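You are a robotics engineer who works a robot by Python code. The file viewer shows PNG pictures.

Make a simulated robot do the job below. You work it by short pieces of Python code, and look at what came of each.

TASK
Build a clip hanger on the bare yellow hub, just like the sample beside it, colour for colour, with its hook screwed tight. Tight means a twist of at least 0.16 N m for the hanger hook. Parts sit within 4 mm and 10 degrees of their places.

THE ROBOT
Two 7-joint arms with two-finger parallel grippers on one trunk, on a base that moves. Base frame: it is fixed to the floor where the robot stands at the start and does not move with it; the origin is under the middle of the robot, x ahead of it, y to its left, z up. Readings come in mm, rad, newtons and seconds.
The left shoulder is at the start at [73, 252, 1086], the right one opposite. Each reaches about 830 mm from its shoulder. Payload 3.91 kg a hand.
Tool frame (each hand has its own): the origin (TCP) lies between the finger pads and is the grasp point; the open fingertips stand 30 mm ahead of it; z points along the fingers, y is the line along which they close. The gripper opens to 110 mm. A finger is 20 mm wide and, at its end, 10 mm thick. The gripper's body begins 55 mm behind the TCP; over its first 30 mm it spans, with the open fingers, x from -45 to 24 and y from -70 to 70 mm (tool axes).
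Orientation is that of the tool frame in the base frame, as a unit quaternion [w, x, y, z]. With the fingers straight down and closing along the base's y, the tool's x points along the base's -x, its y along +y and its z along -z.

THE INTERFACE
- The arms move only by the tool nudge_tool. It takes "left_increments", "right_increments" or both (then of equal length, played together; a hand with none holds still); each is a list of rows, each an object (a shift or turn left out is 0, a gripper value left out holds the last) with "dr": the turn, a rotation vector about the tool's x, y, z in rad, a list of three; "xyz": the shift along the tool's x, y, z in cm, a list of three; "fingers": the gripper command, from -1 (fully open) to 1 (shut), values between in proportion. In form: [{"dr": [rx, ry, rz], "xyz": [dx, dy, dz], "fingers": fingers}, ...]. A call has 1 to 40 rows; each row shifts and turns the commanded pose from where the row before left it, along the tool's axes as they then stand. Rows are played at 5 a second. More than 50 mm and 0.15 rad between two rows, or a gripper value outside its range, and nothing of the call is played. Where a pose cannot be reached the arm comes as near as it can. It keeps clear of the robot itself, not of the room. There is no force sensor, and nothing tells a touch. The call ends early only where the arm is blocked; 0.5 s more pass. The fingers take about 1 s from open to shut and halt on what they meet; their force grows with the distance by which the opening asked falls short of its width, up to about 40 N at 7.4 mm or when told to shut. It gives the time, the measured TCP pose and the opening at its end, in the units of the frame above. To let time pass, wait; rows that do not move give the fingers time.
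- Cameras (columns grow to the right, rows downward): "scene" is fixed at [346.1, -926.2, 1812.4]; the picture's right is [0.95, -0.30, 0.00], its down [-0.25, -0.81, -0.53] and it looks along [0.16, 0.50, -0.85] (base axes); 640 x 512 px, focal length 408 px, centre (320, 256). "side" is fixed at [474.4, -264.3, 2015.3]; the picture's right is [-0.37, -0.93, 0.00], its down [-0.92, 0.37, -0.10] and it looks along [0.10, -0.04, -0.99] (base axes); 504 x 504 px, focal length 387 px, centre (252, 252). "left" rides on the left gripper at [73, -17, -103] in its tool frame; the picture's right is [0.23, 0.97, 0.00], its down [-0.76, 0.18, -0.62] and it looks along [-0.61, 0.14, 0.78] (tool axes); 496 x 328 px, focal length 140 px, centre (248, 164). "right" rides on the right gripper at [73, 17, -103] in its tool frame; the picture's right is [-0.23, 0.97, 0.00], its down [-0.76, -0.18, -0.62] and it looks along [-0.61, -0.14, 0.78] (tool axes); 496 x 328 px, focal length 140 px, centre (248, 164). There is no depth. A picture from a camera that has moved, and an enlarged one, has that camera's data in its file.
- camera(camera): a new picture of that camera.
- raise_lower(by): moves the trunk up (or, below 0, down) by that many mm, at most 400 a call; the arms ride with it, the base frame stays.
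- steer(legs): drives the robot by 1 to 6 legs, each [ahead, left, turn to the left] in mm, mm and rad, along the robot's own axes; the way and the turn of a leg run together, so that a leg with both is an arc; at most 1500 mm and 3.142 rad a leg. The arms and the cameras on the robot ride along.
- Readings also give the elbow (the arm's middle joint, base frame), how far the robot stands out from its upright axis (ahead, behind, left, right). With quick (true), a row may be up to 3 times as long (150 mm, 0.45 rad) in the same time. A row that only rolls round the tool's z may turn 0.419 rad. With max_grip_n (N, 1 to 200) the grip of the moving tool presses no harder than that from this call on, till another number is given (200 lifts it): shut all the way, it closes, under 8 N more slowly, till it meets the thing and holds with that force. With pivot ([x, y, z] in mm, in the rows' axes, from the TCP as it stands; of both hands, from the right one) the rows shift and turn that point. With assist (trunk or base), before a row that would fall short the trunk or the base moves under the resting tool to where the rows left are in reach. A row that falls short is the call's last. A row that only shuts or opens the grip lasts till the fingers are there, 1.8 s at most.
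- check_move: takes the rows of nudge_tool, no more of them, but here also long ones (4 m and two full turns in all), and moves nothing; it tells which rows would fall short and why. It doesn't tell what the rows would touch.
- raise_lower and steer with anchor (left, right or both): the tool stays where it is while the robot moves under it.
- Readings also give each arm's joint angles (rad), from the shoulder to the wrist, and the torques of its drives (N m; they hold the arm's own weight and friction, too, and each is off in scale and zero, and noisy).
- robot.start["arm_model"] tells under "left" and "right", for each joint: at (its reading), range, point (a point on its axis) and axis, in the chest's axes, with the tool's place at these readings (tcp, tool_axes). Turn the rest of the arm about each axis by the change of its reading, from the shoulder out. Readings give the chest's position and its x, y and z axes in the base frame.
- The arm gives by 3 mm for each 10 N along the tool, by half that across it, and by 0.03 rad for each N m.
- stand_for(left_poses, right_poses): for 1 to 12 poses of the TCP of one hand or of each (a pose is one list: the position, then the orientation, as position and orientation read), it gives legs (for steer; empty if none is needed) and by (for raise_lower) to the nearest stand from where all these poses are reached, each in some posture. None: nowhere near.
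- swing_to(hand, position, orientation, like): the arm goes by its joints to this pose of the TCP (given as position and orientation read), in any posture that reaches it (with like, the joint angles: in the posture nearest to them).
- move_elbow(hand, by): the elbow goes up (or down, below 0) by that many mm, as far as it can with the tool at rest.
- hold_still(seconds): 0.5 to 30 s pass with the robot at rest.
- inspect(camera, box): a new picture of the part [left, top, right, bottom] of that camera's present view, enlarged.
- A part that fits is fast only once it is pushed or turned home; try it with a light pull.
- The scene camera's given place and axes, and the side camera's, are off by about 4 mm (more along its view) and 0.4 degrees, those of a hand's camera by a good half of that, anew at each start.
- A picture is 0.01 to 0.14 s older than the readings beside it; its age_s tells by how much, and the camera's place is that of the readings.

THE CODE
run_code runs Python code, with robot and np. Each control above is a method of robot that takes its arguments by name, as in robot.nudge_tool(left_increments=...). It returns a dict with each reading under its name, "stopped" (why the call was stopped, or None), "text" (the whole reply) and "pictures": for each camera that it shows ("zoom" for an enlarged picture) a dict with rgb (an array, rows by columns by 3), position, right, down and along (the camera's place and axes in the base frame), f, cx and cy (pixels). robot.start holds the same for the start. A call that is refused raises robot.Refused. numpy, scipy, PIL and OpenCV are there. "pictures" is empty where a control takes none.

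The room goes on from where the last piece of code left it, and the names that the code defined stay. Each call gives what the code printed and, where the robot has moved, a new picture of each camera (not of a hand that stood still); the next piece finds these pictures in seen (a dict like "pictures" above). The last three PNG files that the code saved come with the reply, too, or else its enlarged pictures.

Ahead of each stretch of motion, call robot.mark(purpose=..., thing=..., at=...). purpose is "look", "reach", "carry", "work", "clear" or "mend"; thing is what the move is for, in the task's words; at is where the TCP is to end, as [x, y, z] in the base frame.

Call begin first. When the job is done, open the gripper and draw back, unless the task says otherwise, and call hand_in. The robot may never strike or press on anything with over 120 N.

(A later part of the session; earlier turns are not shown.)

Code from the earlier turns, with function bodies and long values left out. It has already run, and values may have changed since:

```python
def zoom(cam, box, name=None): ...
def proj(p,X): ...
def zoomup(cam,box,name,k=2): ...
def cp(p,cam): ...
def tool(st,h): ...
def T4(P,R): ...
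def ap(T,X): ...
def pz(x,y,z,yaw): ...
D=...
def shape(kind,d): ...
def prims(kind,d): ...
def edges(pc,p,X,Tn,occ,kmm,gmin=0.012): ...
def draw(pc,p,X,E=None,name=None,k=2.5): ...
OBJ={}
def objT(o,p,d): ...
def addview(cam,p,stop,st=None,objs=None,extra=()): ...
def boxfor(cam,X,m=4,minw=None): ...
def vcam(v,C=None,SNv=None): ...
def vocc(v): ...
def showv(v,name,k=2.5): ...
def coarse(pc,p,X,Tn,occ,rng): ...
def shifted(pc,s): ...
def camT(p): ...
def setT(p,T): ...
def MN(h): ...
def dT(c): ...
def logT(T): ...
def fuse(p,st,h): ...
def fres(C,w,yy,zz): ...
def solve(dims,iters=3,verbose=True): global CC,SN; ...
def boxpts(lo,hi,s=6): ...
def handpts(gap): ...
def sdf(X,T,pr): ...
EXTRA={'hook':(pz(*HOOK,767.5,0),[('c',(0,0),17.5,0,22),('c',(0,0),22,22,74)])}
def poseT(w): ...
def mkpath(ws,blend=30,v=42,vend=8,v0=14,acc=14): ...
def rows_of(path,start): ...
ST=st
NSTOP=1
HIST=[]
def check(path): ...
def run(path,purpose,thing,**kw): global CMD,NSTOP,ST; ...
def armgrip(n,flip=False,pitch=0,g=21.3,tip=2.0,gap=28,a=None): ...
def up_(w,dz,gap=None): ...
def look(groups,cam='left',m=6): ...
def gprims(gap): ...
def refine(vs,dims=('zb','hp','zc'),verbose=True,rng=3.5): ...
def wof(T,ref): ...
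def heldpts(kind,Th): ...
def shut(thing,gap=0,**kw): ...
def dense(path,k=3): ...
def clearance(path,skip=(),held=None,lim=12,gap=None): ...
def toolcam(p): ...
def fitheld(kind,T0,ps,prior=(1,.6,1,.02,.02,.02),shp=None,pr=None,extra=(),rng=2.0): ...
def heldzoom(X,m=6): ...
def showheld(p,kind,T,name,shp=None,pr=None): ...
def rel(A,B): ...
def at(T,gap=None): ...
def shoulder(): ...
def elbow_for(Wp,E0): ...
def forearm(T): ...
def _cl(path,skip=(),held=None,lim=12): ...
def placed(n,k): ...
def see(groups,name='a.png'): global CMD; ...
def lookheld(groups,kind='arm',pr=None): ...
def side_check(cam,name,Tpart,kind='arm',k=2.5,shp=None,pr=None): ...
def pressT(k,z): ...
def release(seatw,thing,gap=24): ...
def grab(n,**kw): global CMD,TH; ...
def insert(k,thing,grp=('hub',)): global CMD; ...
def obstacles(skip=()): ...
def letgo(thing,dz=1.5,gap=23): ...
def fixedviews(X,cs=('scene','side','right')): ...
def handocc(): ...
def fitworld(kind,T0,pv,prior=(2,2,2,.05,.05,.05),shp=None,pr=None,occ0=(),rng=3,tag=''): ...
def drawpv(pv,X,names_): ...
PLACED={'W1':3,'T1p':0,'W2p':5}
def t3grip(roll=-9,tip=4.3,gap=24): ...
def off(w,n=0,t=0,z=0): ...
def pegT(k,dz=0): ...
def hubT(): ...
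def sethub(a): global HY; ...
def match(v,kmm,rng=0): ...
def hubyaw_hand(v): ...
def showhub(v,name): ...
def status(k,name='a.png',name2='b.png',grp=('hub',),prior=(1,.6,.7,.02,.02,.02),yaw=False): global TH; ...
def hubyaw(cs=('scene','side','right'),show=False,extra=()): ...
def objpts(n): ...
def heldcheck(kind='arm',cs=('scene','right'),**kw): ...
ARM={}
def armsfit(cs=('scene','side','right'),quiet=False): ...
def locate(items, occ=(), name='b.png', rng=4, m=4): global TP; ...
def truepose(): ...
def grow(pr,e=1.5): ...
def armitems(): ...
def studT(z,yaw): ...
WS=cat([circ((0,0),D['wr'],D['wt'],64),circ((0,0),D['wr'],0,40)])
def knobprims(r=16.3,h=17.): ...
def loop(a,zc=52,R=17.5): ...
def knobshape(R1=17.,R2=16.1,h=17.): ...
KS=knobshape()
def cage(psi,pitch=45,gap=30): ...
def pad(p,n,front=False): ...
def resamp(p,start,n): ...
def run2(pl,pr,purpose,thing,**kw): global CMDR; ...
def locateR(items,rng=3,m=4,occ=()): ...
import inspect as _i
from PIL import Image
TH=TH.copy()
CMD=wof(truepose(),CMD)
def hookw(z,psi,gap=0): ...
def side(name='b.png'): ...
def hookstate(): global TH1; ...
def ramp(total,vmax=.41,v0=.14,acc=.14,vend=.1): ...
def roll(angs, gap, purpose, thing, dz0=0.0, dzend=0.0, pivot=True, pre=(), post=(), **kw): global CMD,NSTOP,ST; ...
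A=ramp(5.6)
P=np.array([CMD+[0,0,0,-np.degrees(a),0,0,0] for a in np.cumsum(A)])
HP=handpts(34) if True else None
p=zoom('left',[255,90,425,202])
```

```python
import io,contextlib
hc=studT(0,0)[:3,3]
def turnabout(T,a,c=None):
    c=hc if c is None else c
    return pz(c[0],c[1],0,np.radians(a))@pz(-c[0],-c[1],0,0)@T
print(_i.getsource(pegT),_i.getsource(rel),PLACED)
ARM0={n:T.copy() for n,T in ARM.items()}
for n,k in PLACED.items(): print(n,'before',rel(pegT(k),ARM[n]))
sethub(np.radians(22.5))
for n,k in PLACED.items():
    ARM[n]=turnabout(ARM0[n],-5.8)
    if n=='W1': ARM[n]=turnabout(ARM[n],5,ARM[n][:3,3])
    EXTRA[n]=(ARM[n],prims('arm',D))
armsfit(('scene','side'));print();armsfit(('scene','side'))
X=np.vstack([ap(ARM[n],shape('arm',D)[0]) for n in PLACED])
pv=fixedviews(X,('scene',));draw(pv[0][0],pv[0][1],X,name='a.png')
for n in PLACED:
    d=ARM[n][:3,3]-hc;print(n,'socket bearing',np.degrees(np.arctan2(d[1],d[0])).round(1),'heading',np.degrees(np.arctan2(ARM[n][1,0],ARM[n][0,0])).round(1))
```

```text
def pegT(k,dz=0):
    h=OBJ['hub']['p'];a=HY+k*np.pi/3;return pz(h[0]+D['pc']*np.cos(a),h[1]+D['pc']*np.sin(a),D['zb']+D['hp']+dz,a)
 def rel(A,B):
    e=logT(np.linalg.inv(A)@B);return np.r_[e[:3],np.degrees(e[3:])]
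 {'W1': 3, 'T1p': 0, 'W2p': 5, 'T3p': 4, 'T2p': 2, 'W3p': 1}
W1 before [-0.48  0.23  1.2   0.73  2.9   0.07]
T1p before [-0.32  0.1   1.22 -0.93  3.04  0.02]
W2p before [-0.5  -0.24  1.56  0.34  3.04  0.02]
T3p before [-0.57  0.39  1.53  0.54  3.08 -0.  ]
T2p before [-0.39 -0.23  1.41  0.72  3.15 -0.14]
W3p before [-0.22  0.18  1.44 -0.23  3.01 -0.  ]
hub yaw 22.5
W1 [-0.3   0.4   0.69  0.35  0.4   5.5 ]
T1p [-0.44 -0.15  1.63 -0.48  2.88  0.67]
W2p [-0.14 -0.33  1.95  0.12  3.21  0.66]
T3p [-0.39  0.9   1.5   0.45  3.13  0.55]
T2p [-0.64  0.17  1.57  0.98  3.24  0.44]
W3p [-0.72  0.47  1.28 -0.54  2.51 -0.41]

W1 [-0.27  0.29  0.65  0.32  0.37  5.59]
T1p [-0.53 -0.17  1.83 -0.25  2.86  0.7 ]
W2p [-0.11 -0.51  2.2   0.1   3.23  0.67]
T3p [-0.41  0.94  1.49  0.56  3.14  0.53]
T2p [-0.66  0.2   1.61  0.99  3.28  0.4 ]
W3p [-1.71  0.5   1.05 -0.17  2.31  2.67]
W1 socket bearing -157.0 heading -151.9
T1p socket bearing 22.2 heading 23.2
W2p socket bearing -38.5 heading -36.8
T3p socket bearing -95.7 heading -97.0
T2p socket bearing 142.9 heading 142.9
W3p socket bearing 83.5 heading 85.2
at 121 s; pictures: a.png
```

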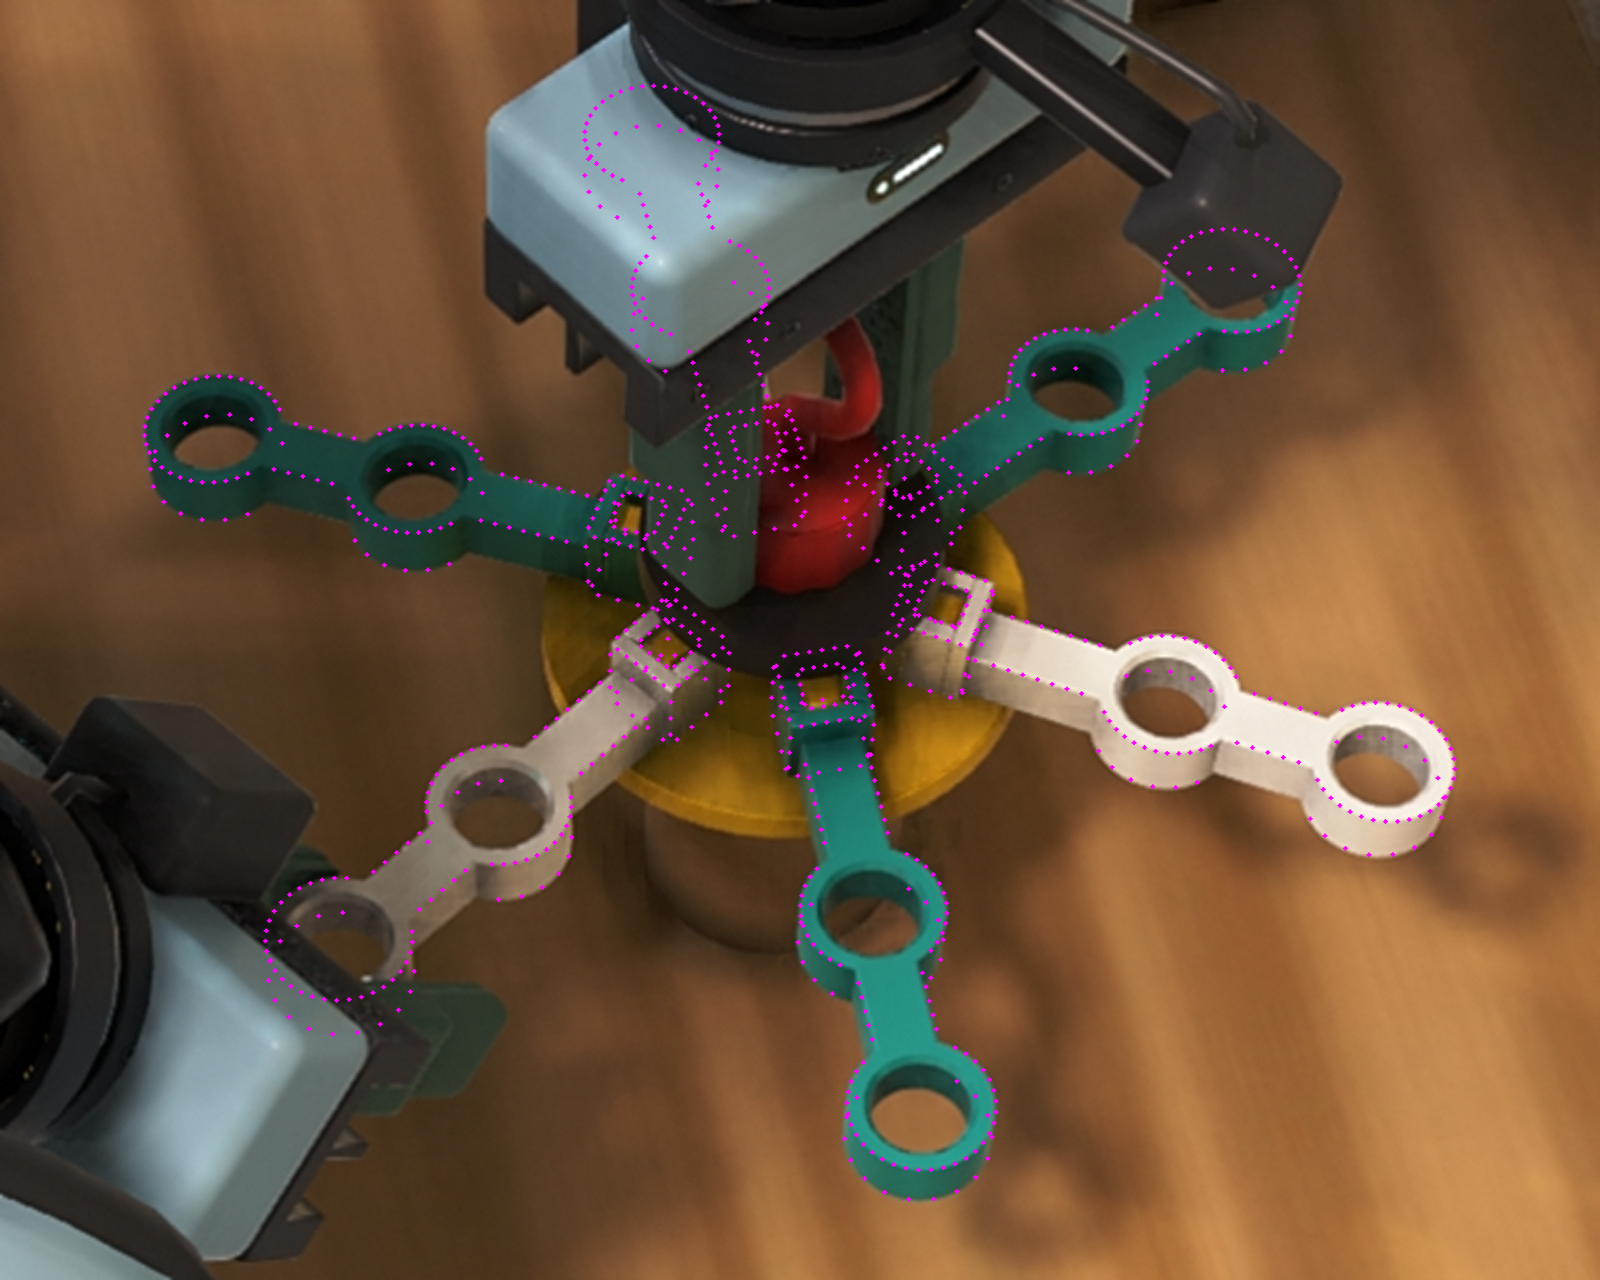

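```python
sethub(np.radians(23.1))
for n,k in PLACED.items():
    if n!='W1': ARM[n]=turnabout(ARM0[n],-5.2)
    EXTRA[n]=(ARM[n],prims('arm',D))
def fgv(g): return float(np.clip(1-2*g/110,-1,1))
def rollrows(A,gap,dz=0):
    return [dict(dr=[0,0,float(a)],fingers=fgv(gap),**({'xyz':[0,0,float(-dz*a/np.sum(A)/10)]} if dz else {})) for a in A]
def backrows(b,dz=0):
    R=rollrows(ramp(-b),53)
    if dz: R[0]['xyz']=[0,0,-dz/10]
    return [dict(fingers=fgv(53))]+R+[dict(fingers=1.0)]
pre=backrows(5.65,1.0)
A=ramp(5.70)
print(len(pre),len(A))
try:
    r=roll([],0,'work','hanger hook',pre=pre+rollrows(A,0,-1.9))
except robot.Refused as e:
    print('refused',e)
    r=roll(A,0,'work','hanger hook',pre=pre,dz0=-1.0,dzend=-0.9)
hookstate()
```

```text
hub yaw 23.1
18 17
[64] t=130.2 stop=None err(world) [-0.48  0.41  0.81] deg [ 0.    0.   -0.02] gap 32.9 J [ 2.11  0.69 -1.52  1.88  1.58 -1.61 -2.78] tq [17.28 -0.69  6.82 -0.26  0.02 -0.26  0.04]
held shift [-0.62  0.23  0.28] deg [ 0.32 -1.38  0.3 ] sd [0.21 0.1  0.4  0.38 0.41 0.63] n 60 med 0.92
locate: vs reading [-0.04 -0.09 -0.44] sd [0.09 0.08 0.1 ] n [108, 114, 87, 91, 9] med 1.2 true-cmd [0.14 0.06 0.58 0.52 0.06 0.03]
knob base [ 0.15  1.07 28.76] axis [-0.01  0.02  1.  ]
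at 130 s; pictures: scene, side, a.png, b.png
```

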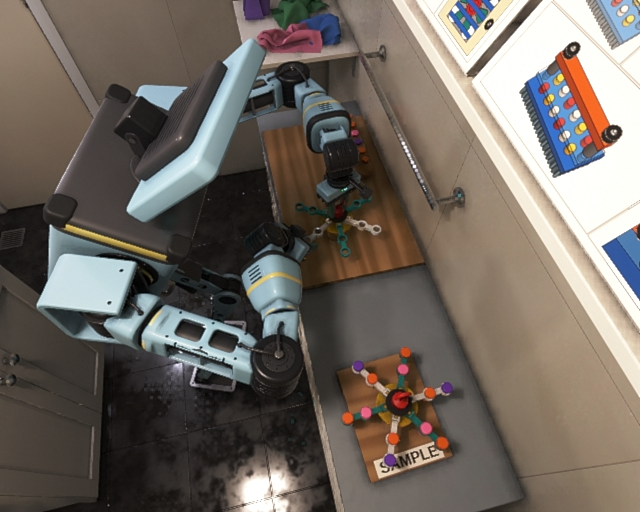

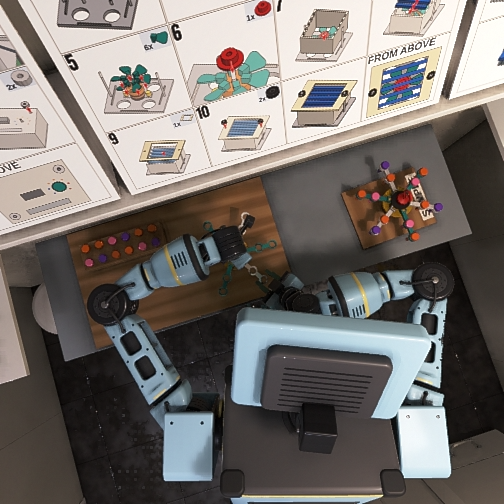

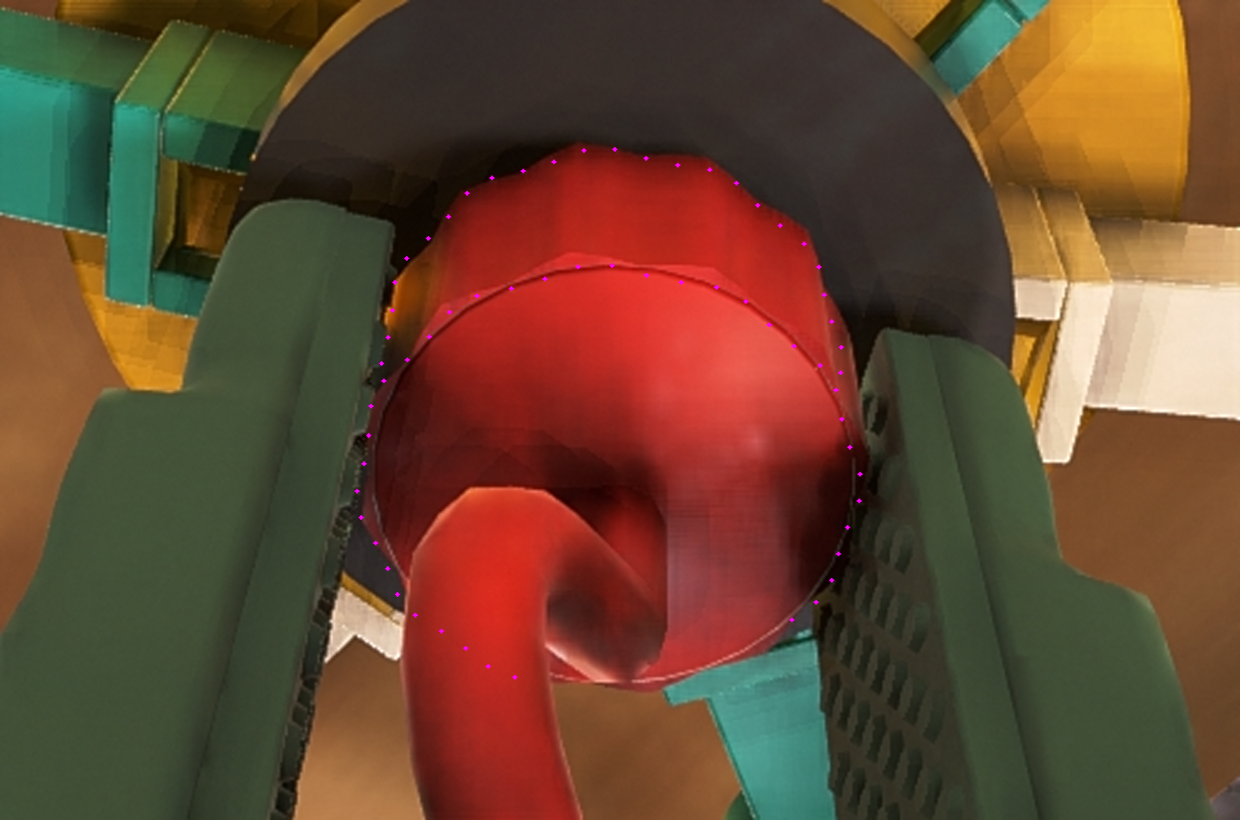

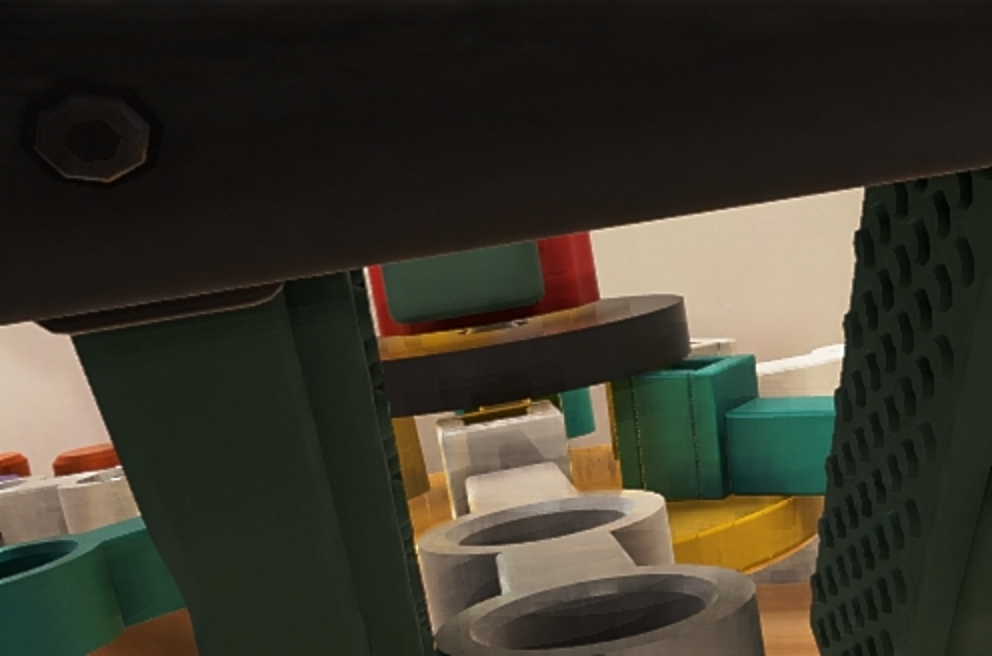

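```python
X=np.vstack([ap(studT(22,0),KS[0]),ap(studT(17,0),WS[0])]);bx=boxfor('right',X,1);print(bx)
def side2(name='b.png'):
    p=zoom('right',[225,155,275,188]);im=(255*(p['rgb']/255.)**.6).astype(np.uint8)
    Image.fromarray(im[::-1,::-1]).resize((1400,int(1400*p['rgb'].shape[0]/p['rgb'].shape[1])),Image.BICUBIC).save(name);return p
p=side2()
print(p['rgb'].shape,p['f'])
ks=ap(studT(0,0),np.array([[0,0,z] for z in (0,17.4,19.2,26.7,28.4)]));print(proj(cp(p,'right'),ks))
# sample, for comparison
print({k:(v.get('p') if isinstance(v,dict) else v) for k,v in OBJ.items() if 'hub' in k or 'amp' in k})
print(D)
```

```text
[220, 146, 303, 201]
(328, 496, 3) 1394.1
[[341.37  46.61]
 [357.61 139.45]
 [359.31 149.19]
 [366.45 190.01]
 [368.07 199.33]]
{'hub': array([ 603.33, -259.51,    0.45])}
{'sh': 7.95617203642573, 'hh': 4.39361420398291, 'hs': 17.42312303750115, 'hr': 11.484095181118557, 'rr': 13.536448319183956, 'xa': 45.955013420331056, 'xb': 87.87931684067973, 'bw': 6.007120993955572, 'zb': 768.4323510463707, 'hp': 77.46842409148087, 'pr': 46.920402728624985, 'pt': 6.744697903987076, 'ph': 16.0, 'pw': 3.878689505285652, 'pc': 30.00088023673616, 'sth': 40.0, 'cr': 11.952711933530656, 'zc': 838.4989048888322, 'wr': 28.979543730841705, 'wt': 7.550117089339622}
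at 130 s; pictures: b.png
```

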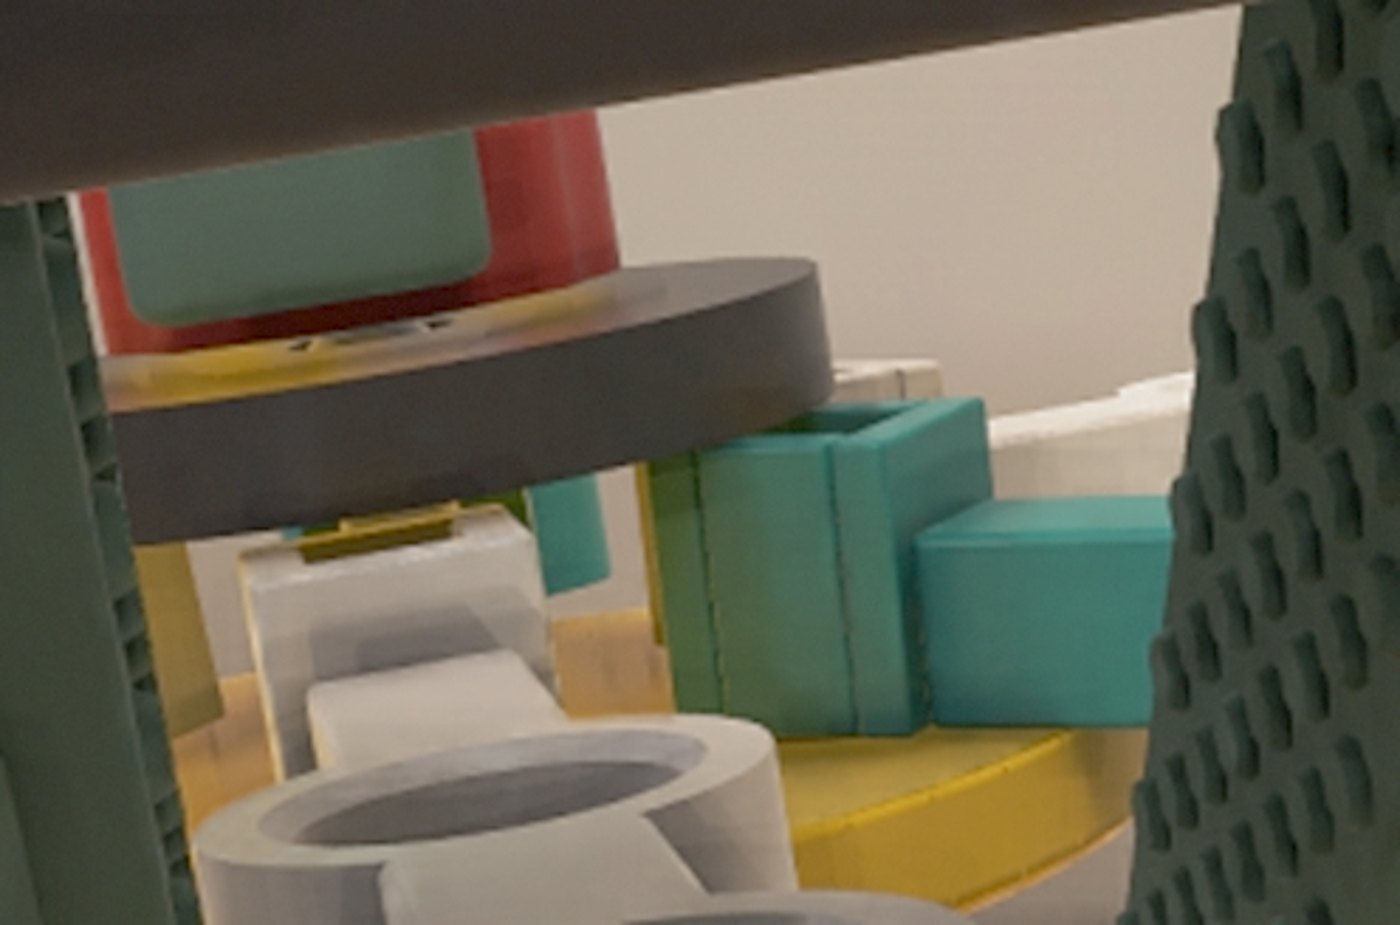

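```python
r=roll([],0,'work','hanger hook',pre=backrows(4.43,0.9)+rollrows(ramp(4.43),0,-1.3))
ph=heldzoom(ap(TH,KS[0]));Image.fromarray(ph['rgb']).resize((992,656)).save('a.png')
p=side2()
```

```text
[65] t=138.7 stop=None err(world) [-0.88  0.11  0.21] deg [ 0.07  0.51 -0.02] gap 32.9 J [ 2.09  0.69 -1.51  1.87  1.58 -1.62 -2.79] tq [17.38 -0.64  6.9  -0.27 -0.33 -0.22  0.08]
at 139 s; pictures: scene, side, a.png, b.png
```

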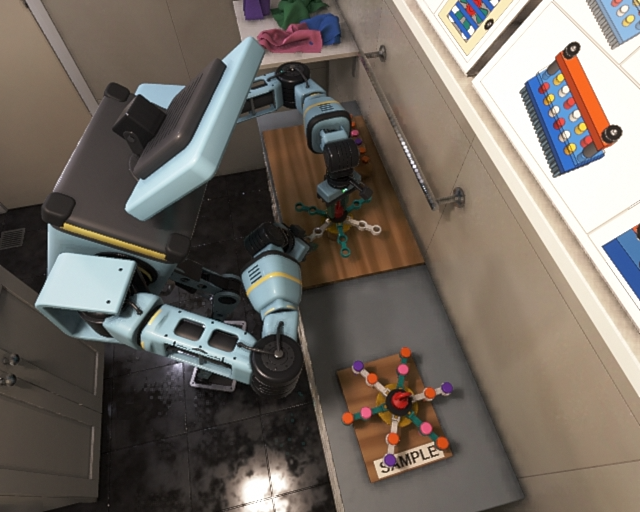

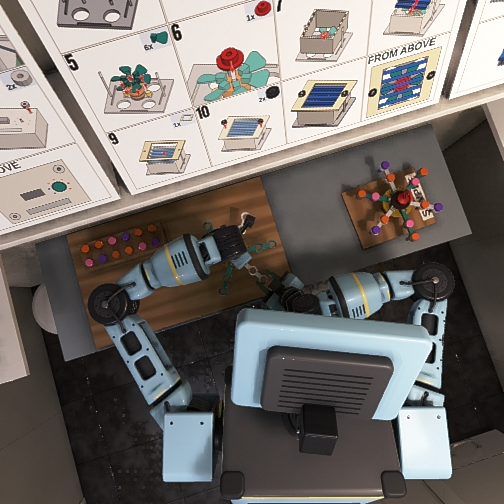

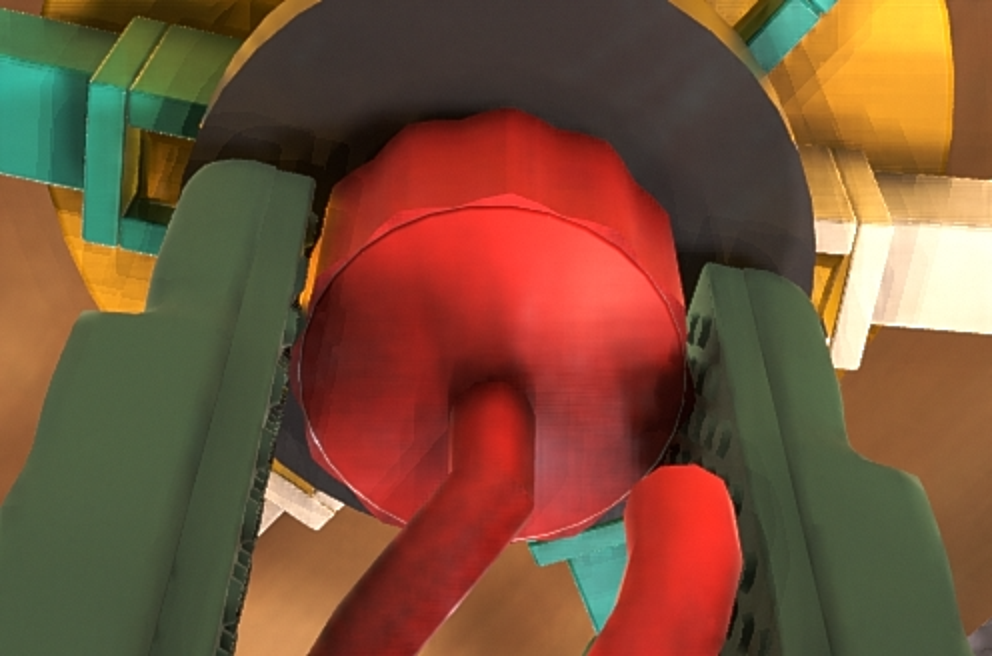

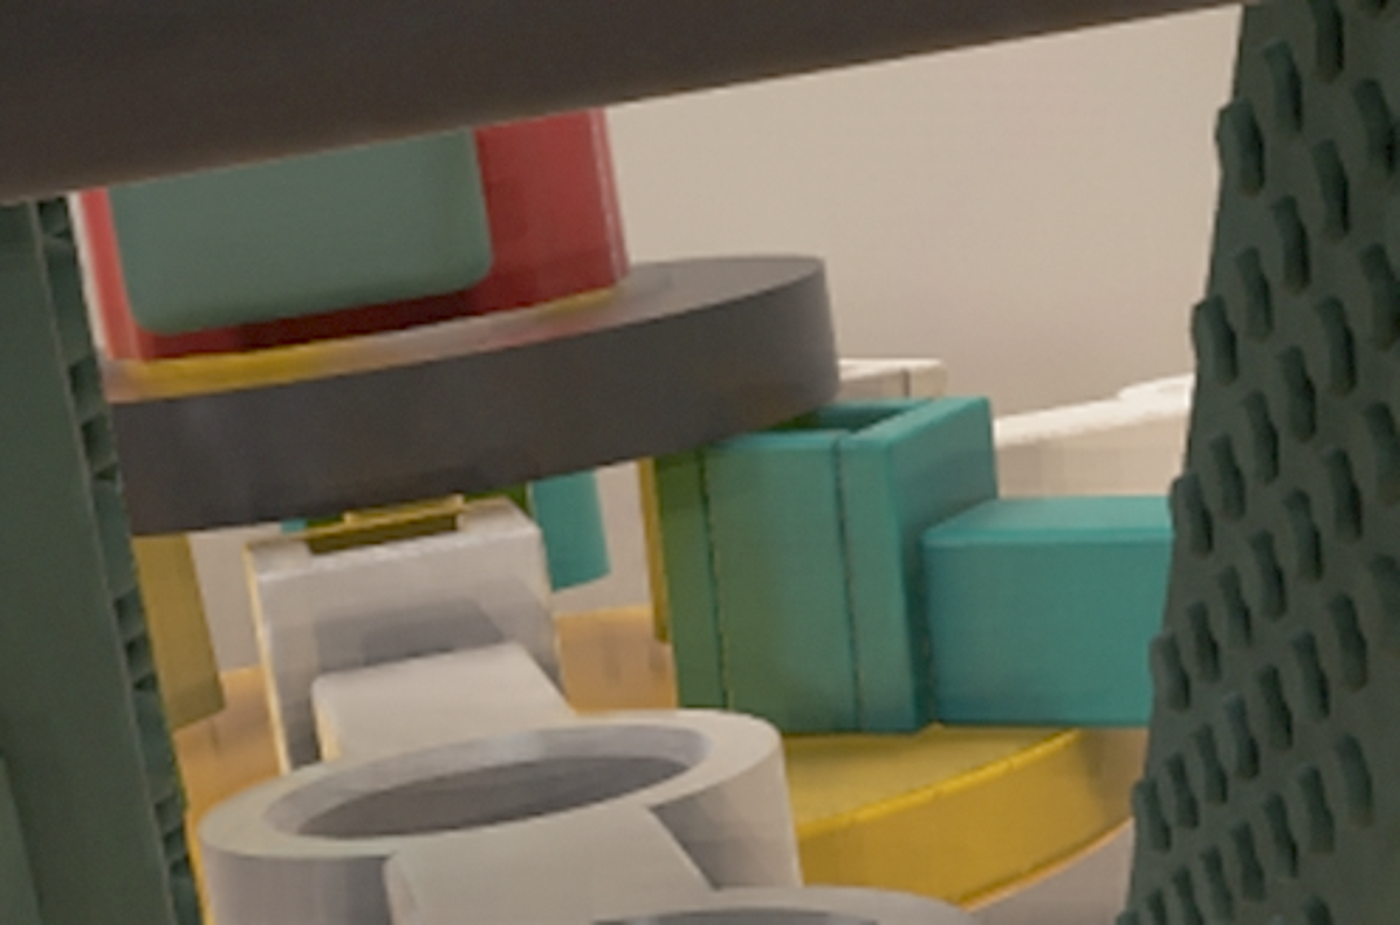

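```python
r=roll([],0,'work','hanger hook',pre=backrows(5.65,0.9)+rollrows(ramp(2.1),0,-0.6))
ph=heldzoom(ap(TH,KS[0]));Image.fromarray(ph['rgb']).resize((992,656)).save('a.png')
p=side2();print(r['right_position'],r['right_joint torques'])
```

```text
[66] t=146.5 stop=None err(world) [-0.85  0.18  0.71] deg [ 0.   0.  -0.1] gap 33.4 J [ 2.13  0.68 -1.55  1.87  1.6  -1.59  0.77] tq [16.49 -0.4   6.61  0.62  0.35 -0.2   0.07]
[488.2, -320.9, 866.9] [15.61, -2.29, 8.0, 0.86, -0.58, -0.33, -0.05]
at 146 s; pictures: scene, left, side, a.png, b.png
```

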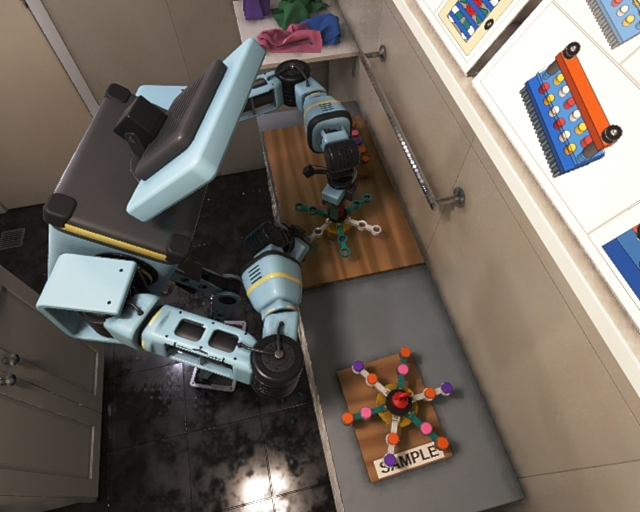

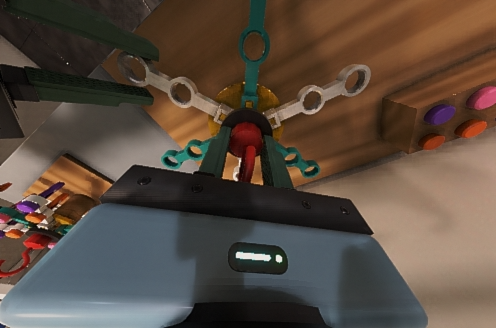

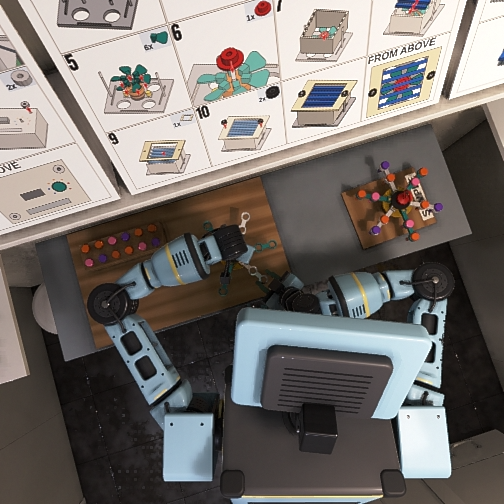

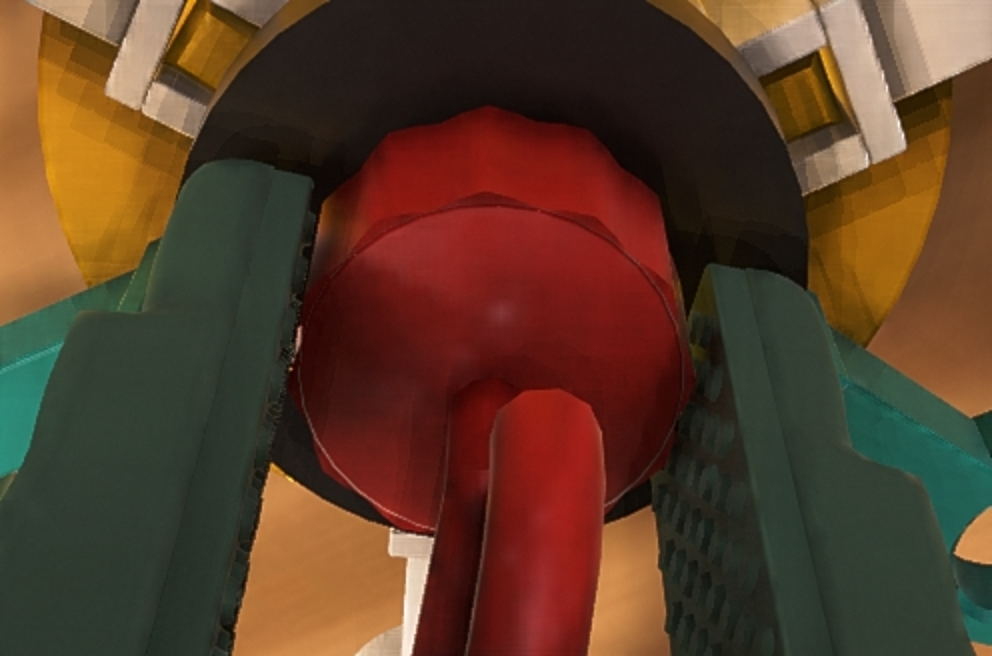

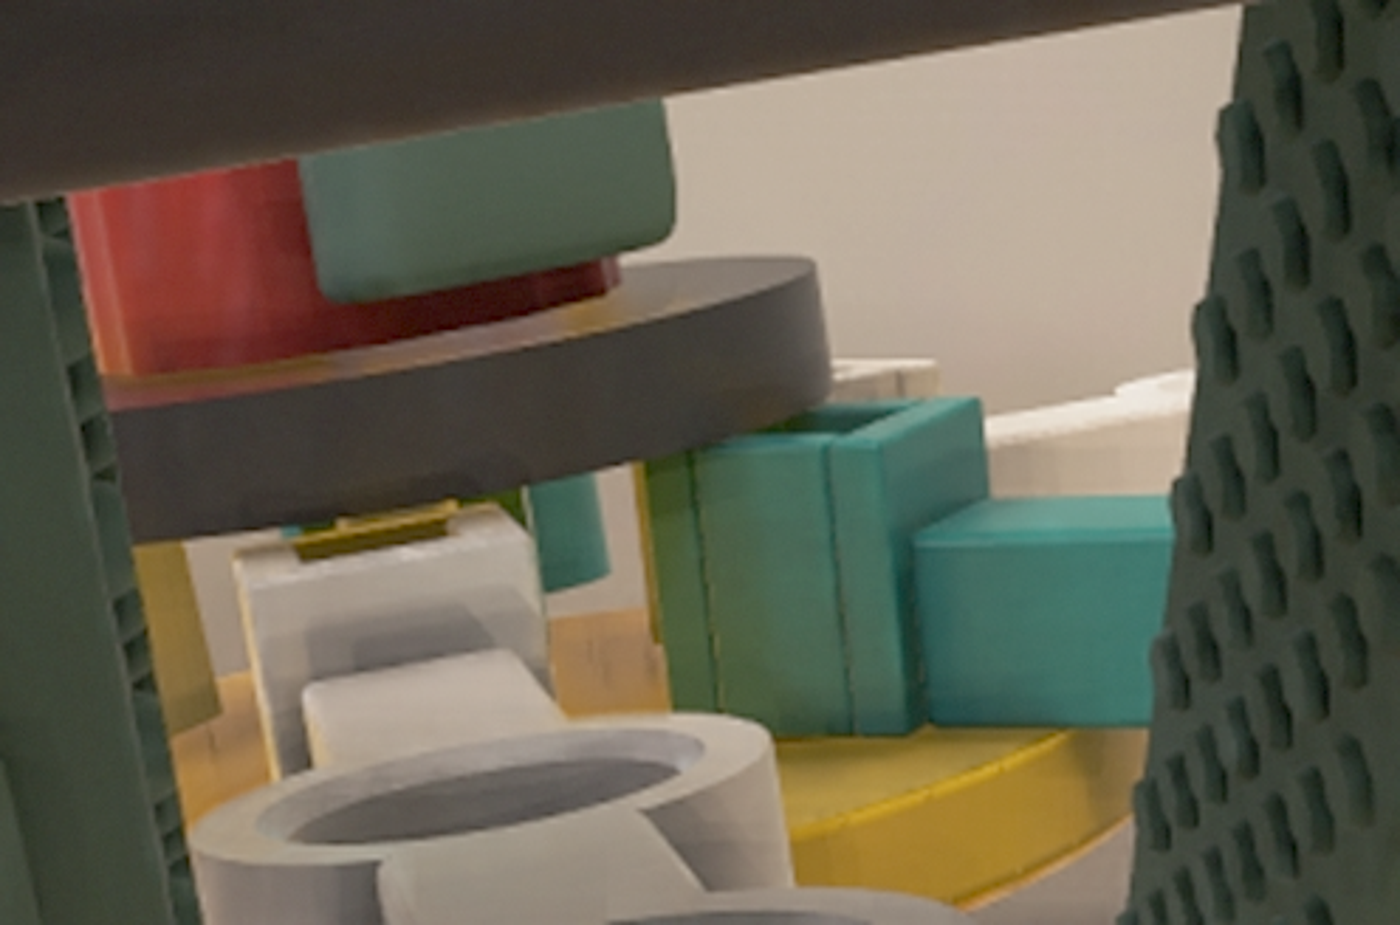

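```python
def step(a,dz=None):
    r=roll([],0,'work','hanger hook',pre=rollrows(ramp(a,vmax=.3),0,-a/(2*np.pi)*1.8 if dz is None else dz))
    ph=heldzoom(ap(TH,KS[0]));Image.fromarray(ph['rgb']).resize((992,656)).save('a.png')
    p=side2();print(r['right_position'],r['right_joint torques'])
step(1.5)
```

```text
[67] t=148.2 stop=None err(world) [-0.    0.48  0.83] deg [ 0.22  0.35 -0.25] gap 33.4 J [ 2.12  0.68 -1.54  1.87  1.59 -1.61 -0.74] tq [16.67 -0.7   6.81 -0.79 -0.4   0.05  0.03]
[487.8, -320.8, 867.1] [15.68, -2.38, 7.93, 0.95, -0.51, -0.37, -0.03]
at 148 s; pictures: scene, left, side, a.png, b.png
```

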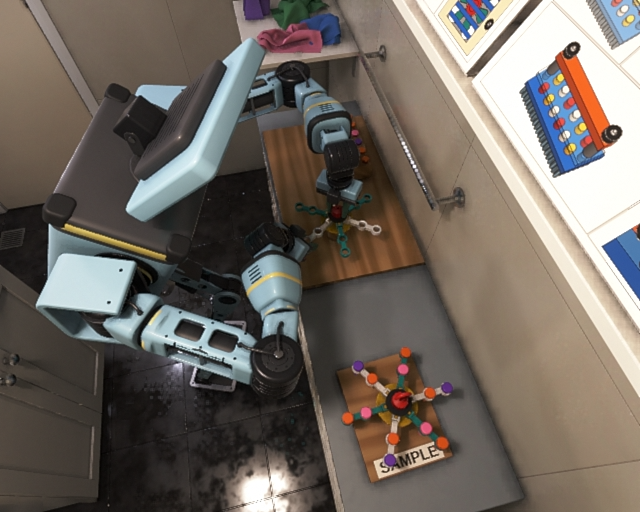

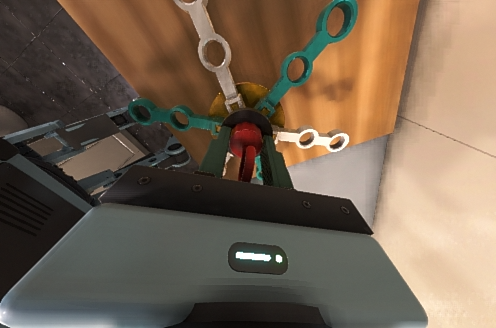

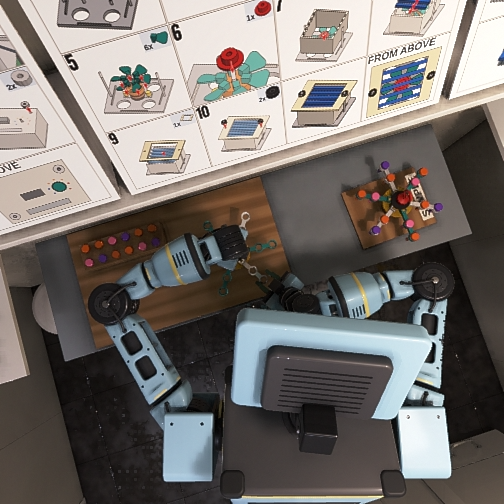

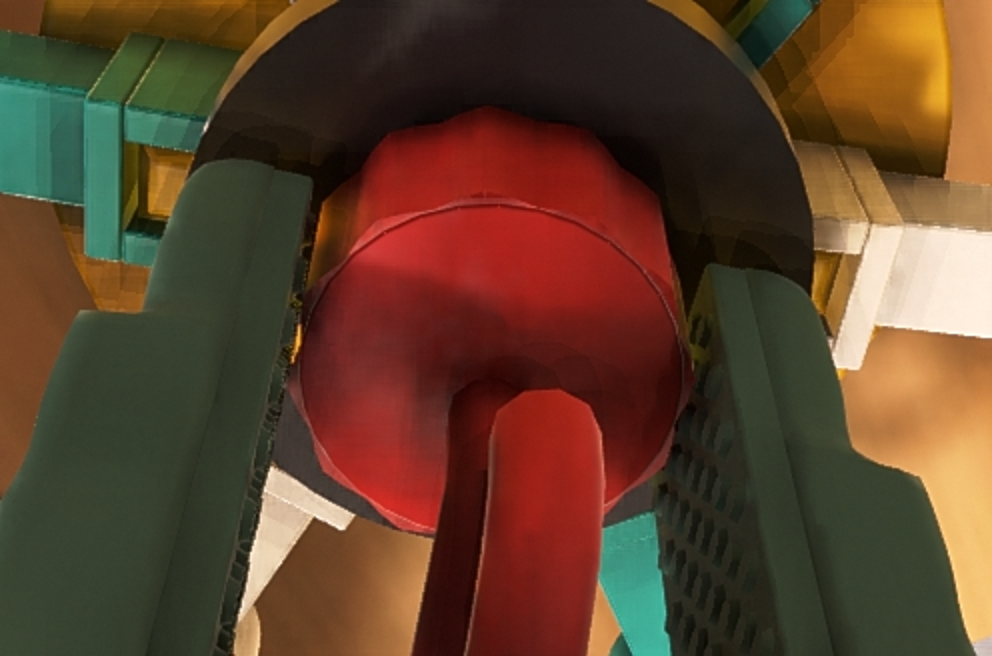

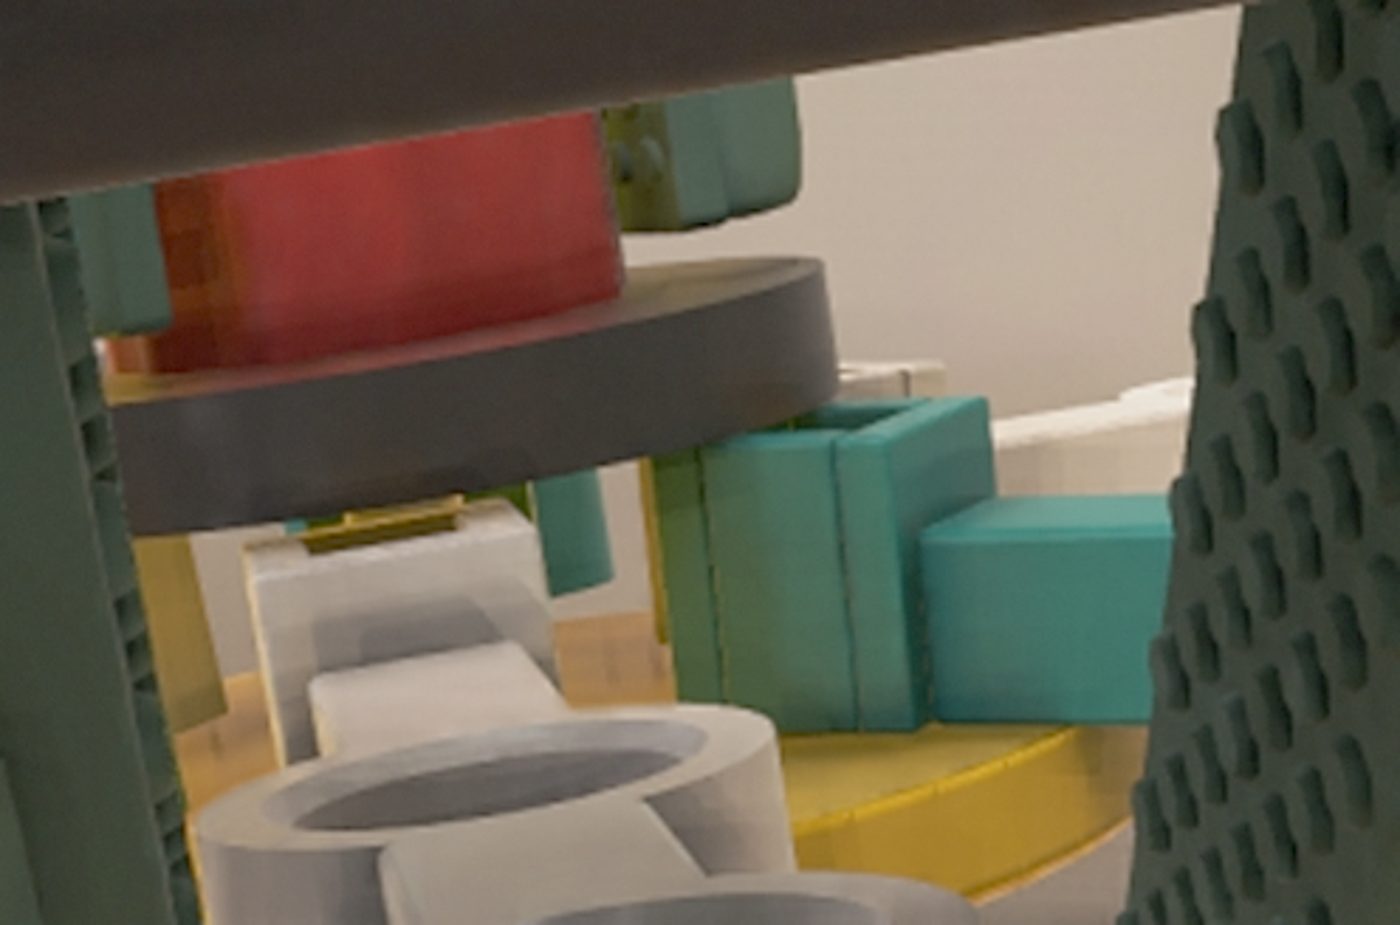

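```python
step(1.05,-0.1)
```

```text
[68] t=149.4 stop=None err(world) [0.2  1.56 1.03] deg [-0.22  0.14  0.2 ] gap 33.4 J [ 2.12  0.69 -1.54  1.88  1.59 -1.6  -1.77] tq [16.6  -1.47  7.17 -0.1  -0.08 -0.27  0.06]
[488.0, -320.8, 867.0] [16.11, -2.48, 8.09, 1.05, -0.56, -0.31, -0.04]
at 150 s; pictures: scene, left, side, a.png, b.png
```

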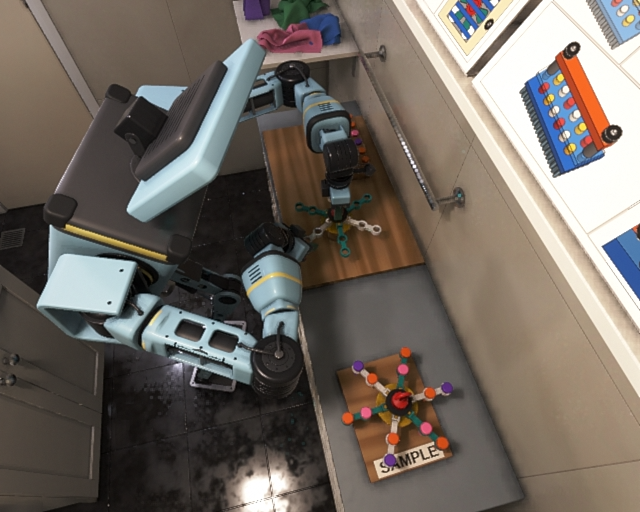

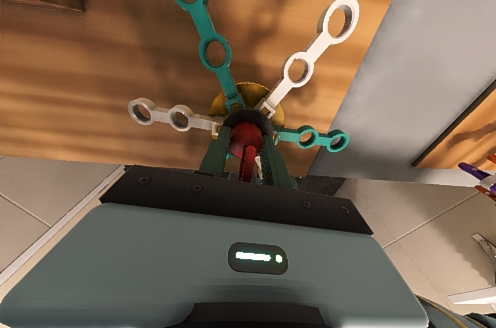

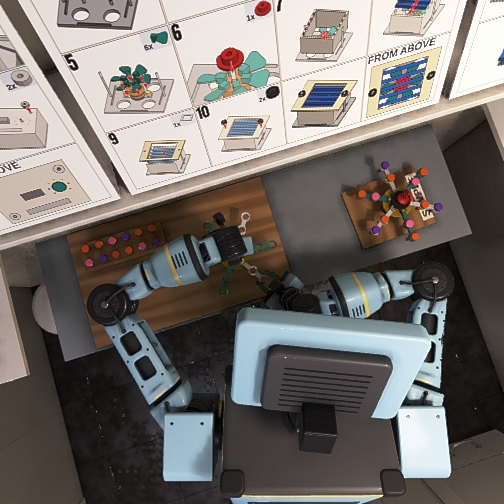

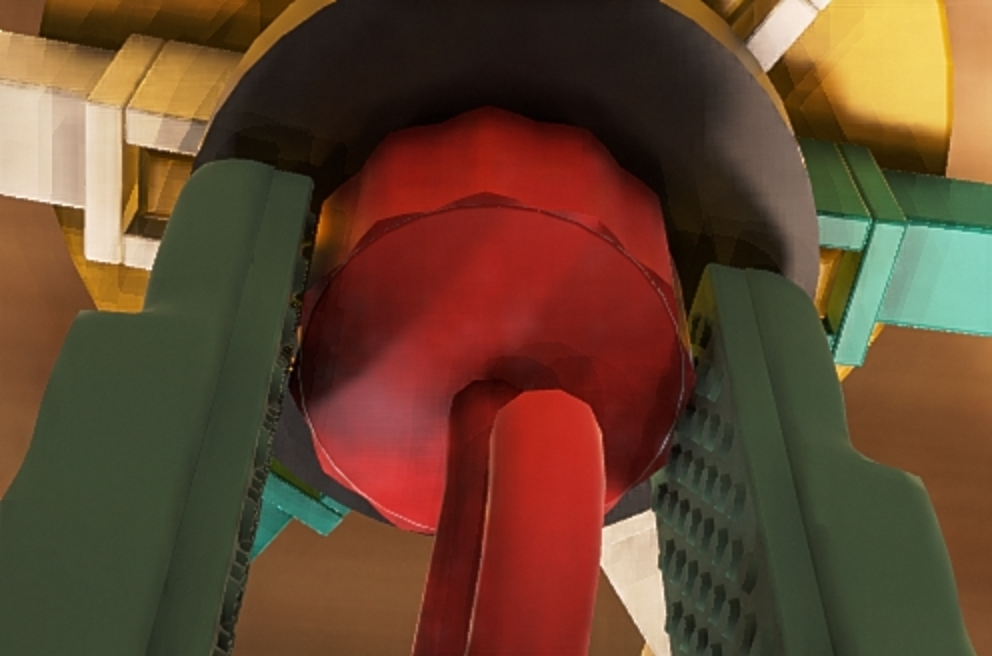

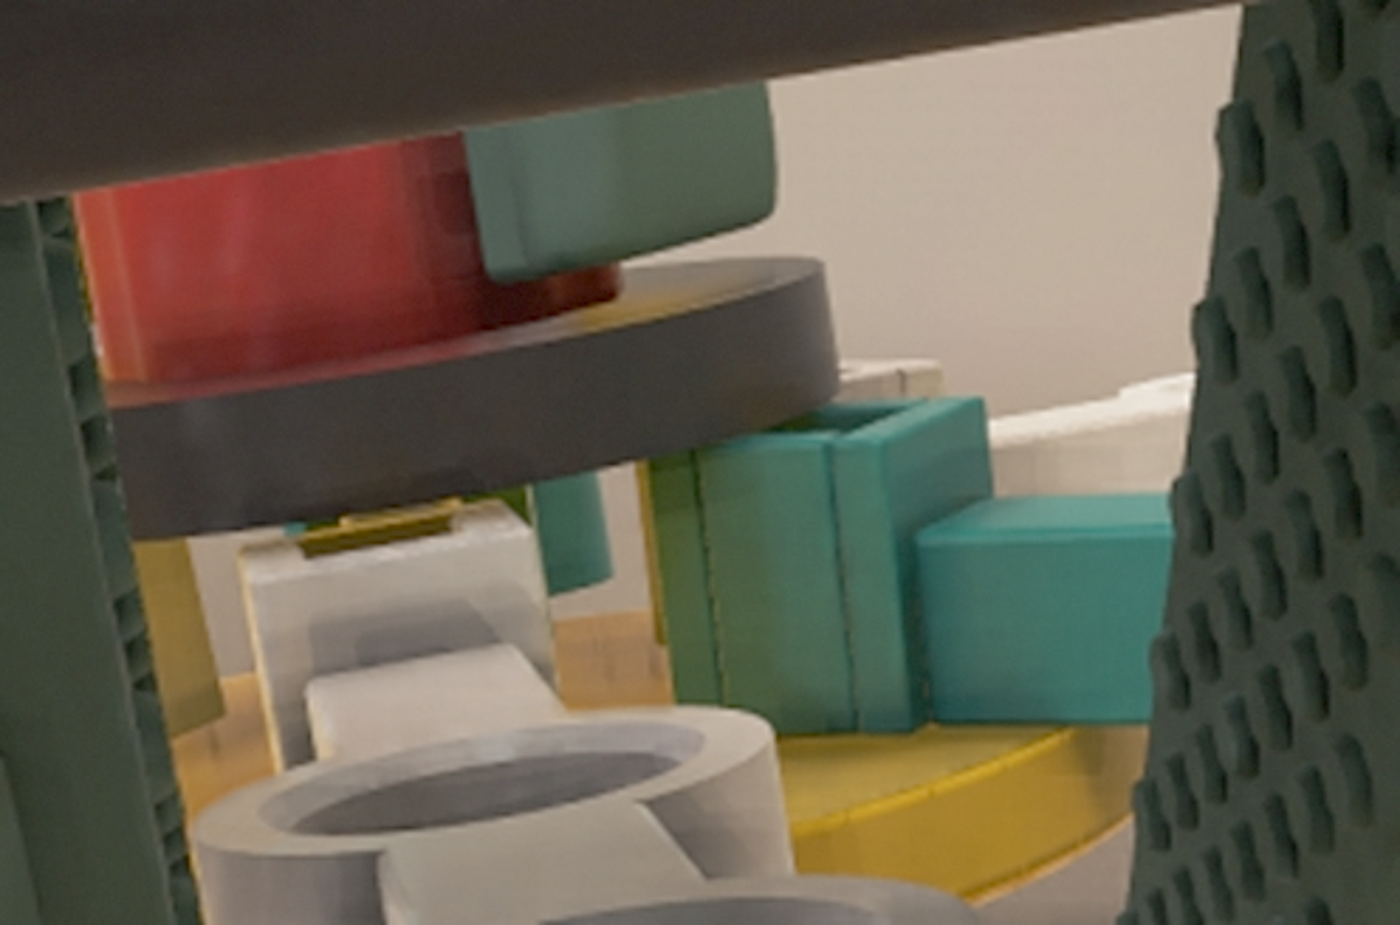

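```python
step(1.03,-0.05)
```

```text
[69] t=150.9 stop=None err(world) [0.59 0.3  0.58] deg [ 0.07  0.09 -0.11] gap 33.4 J [ 2.1   0.69 -1.52  1.88  1.58 -1.62 -2.81] tq [16.56  1.02  7.2   0.08 -0.14 -0.33  0.01]
[488.0, -321.0, 867.0] [15.65, -2.31, 7.9, 1.03, -0.51, -0.29, -0.03]
at 151 s; pictures: scene, left, side, a.png, b.png
```

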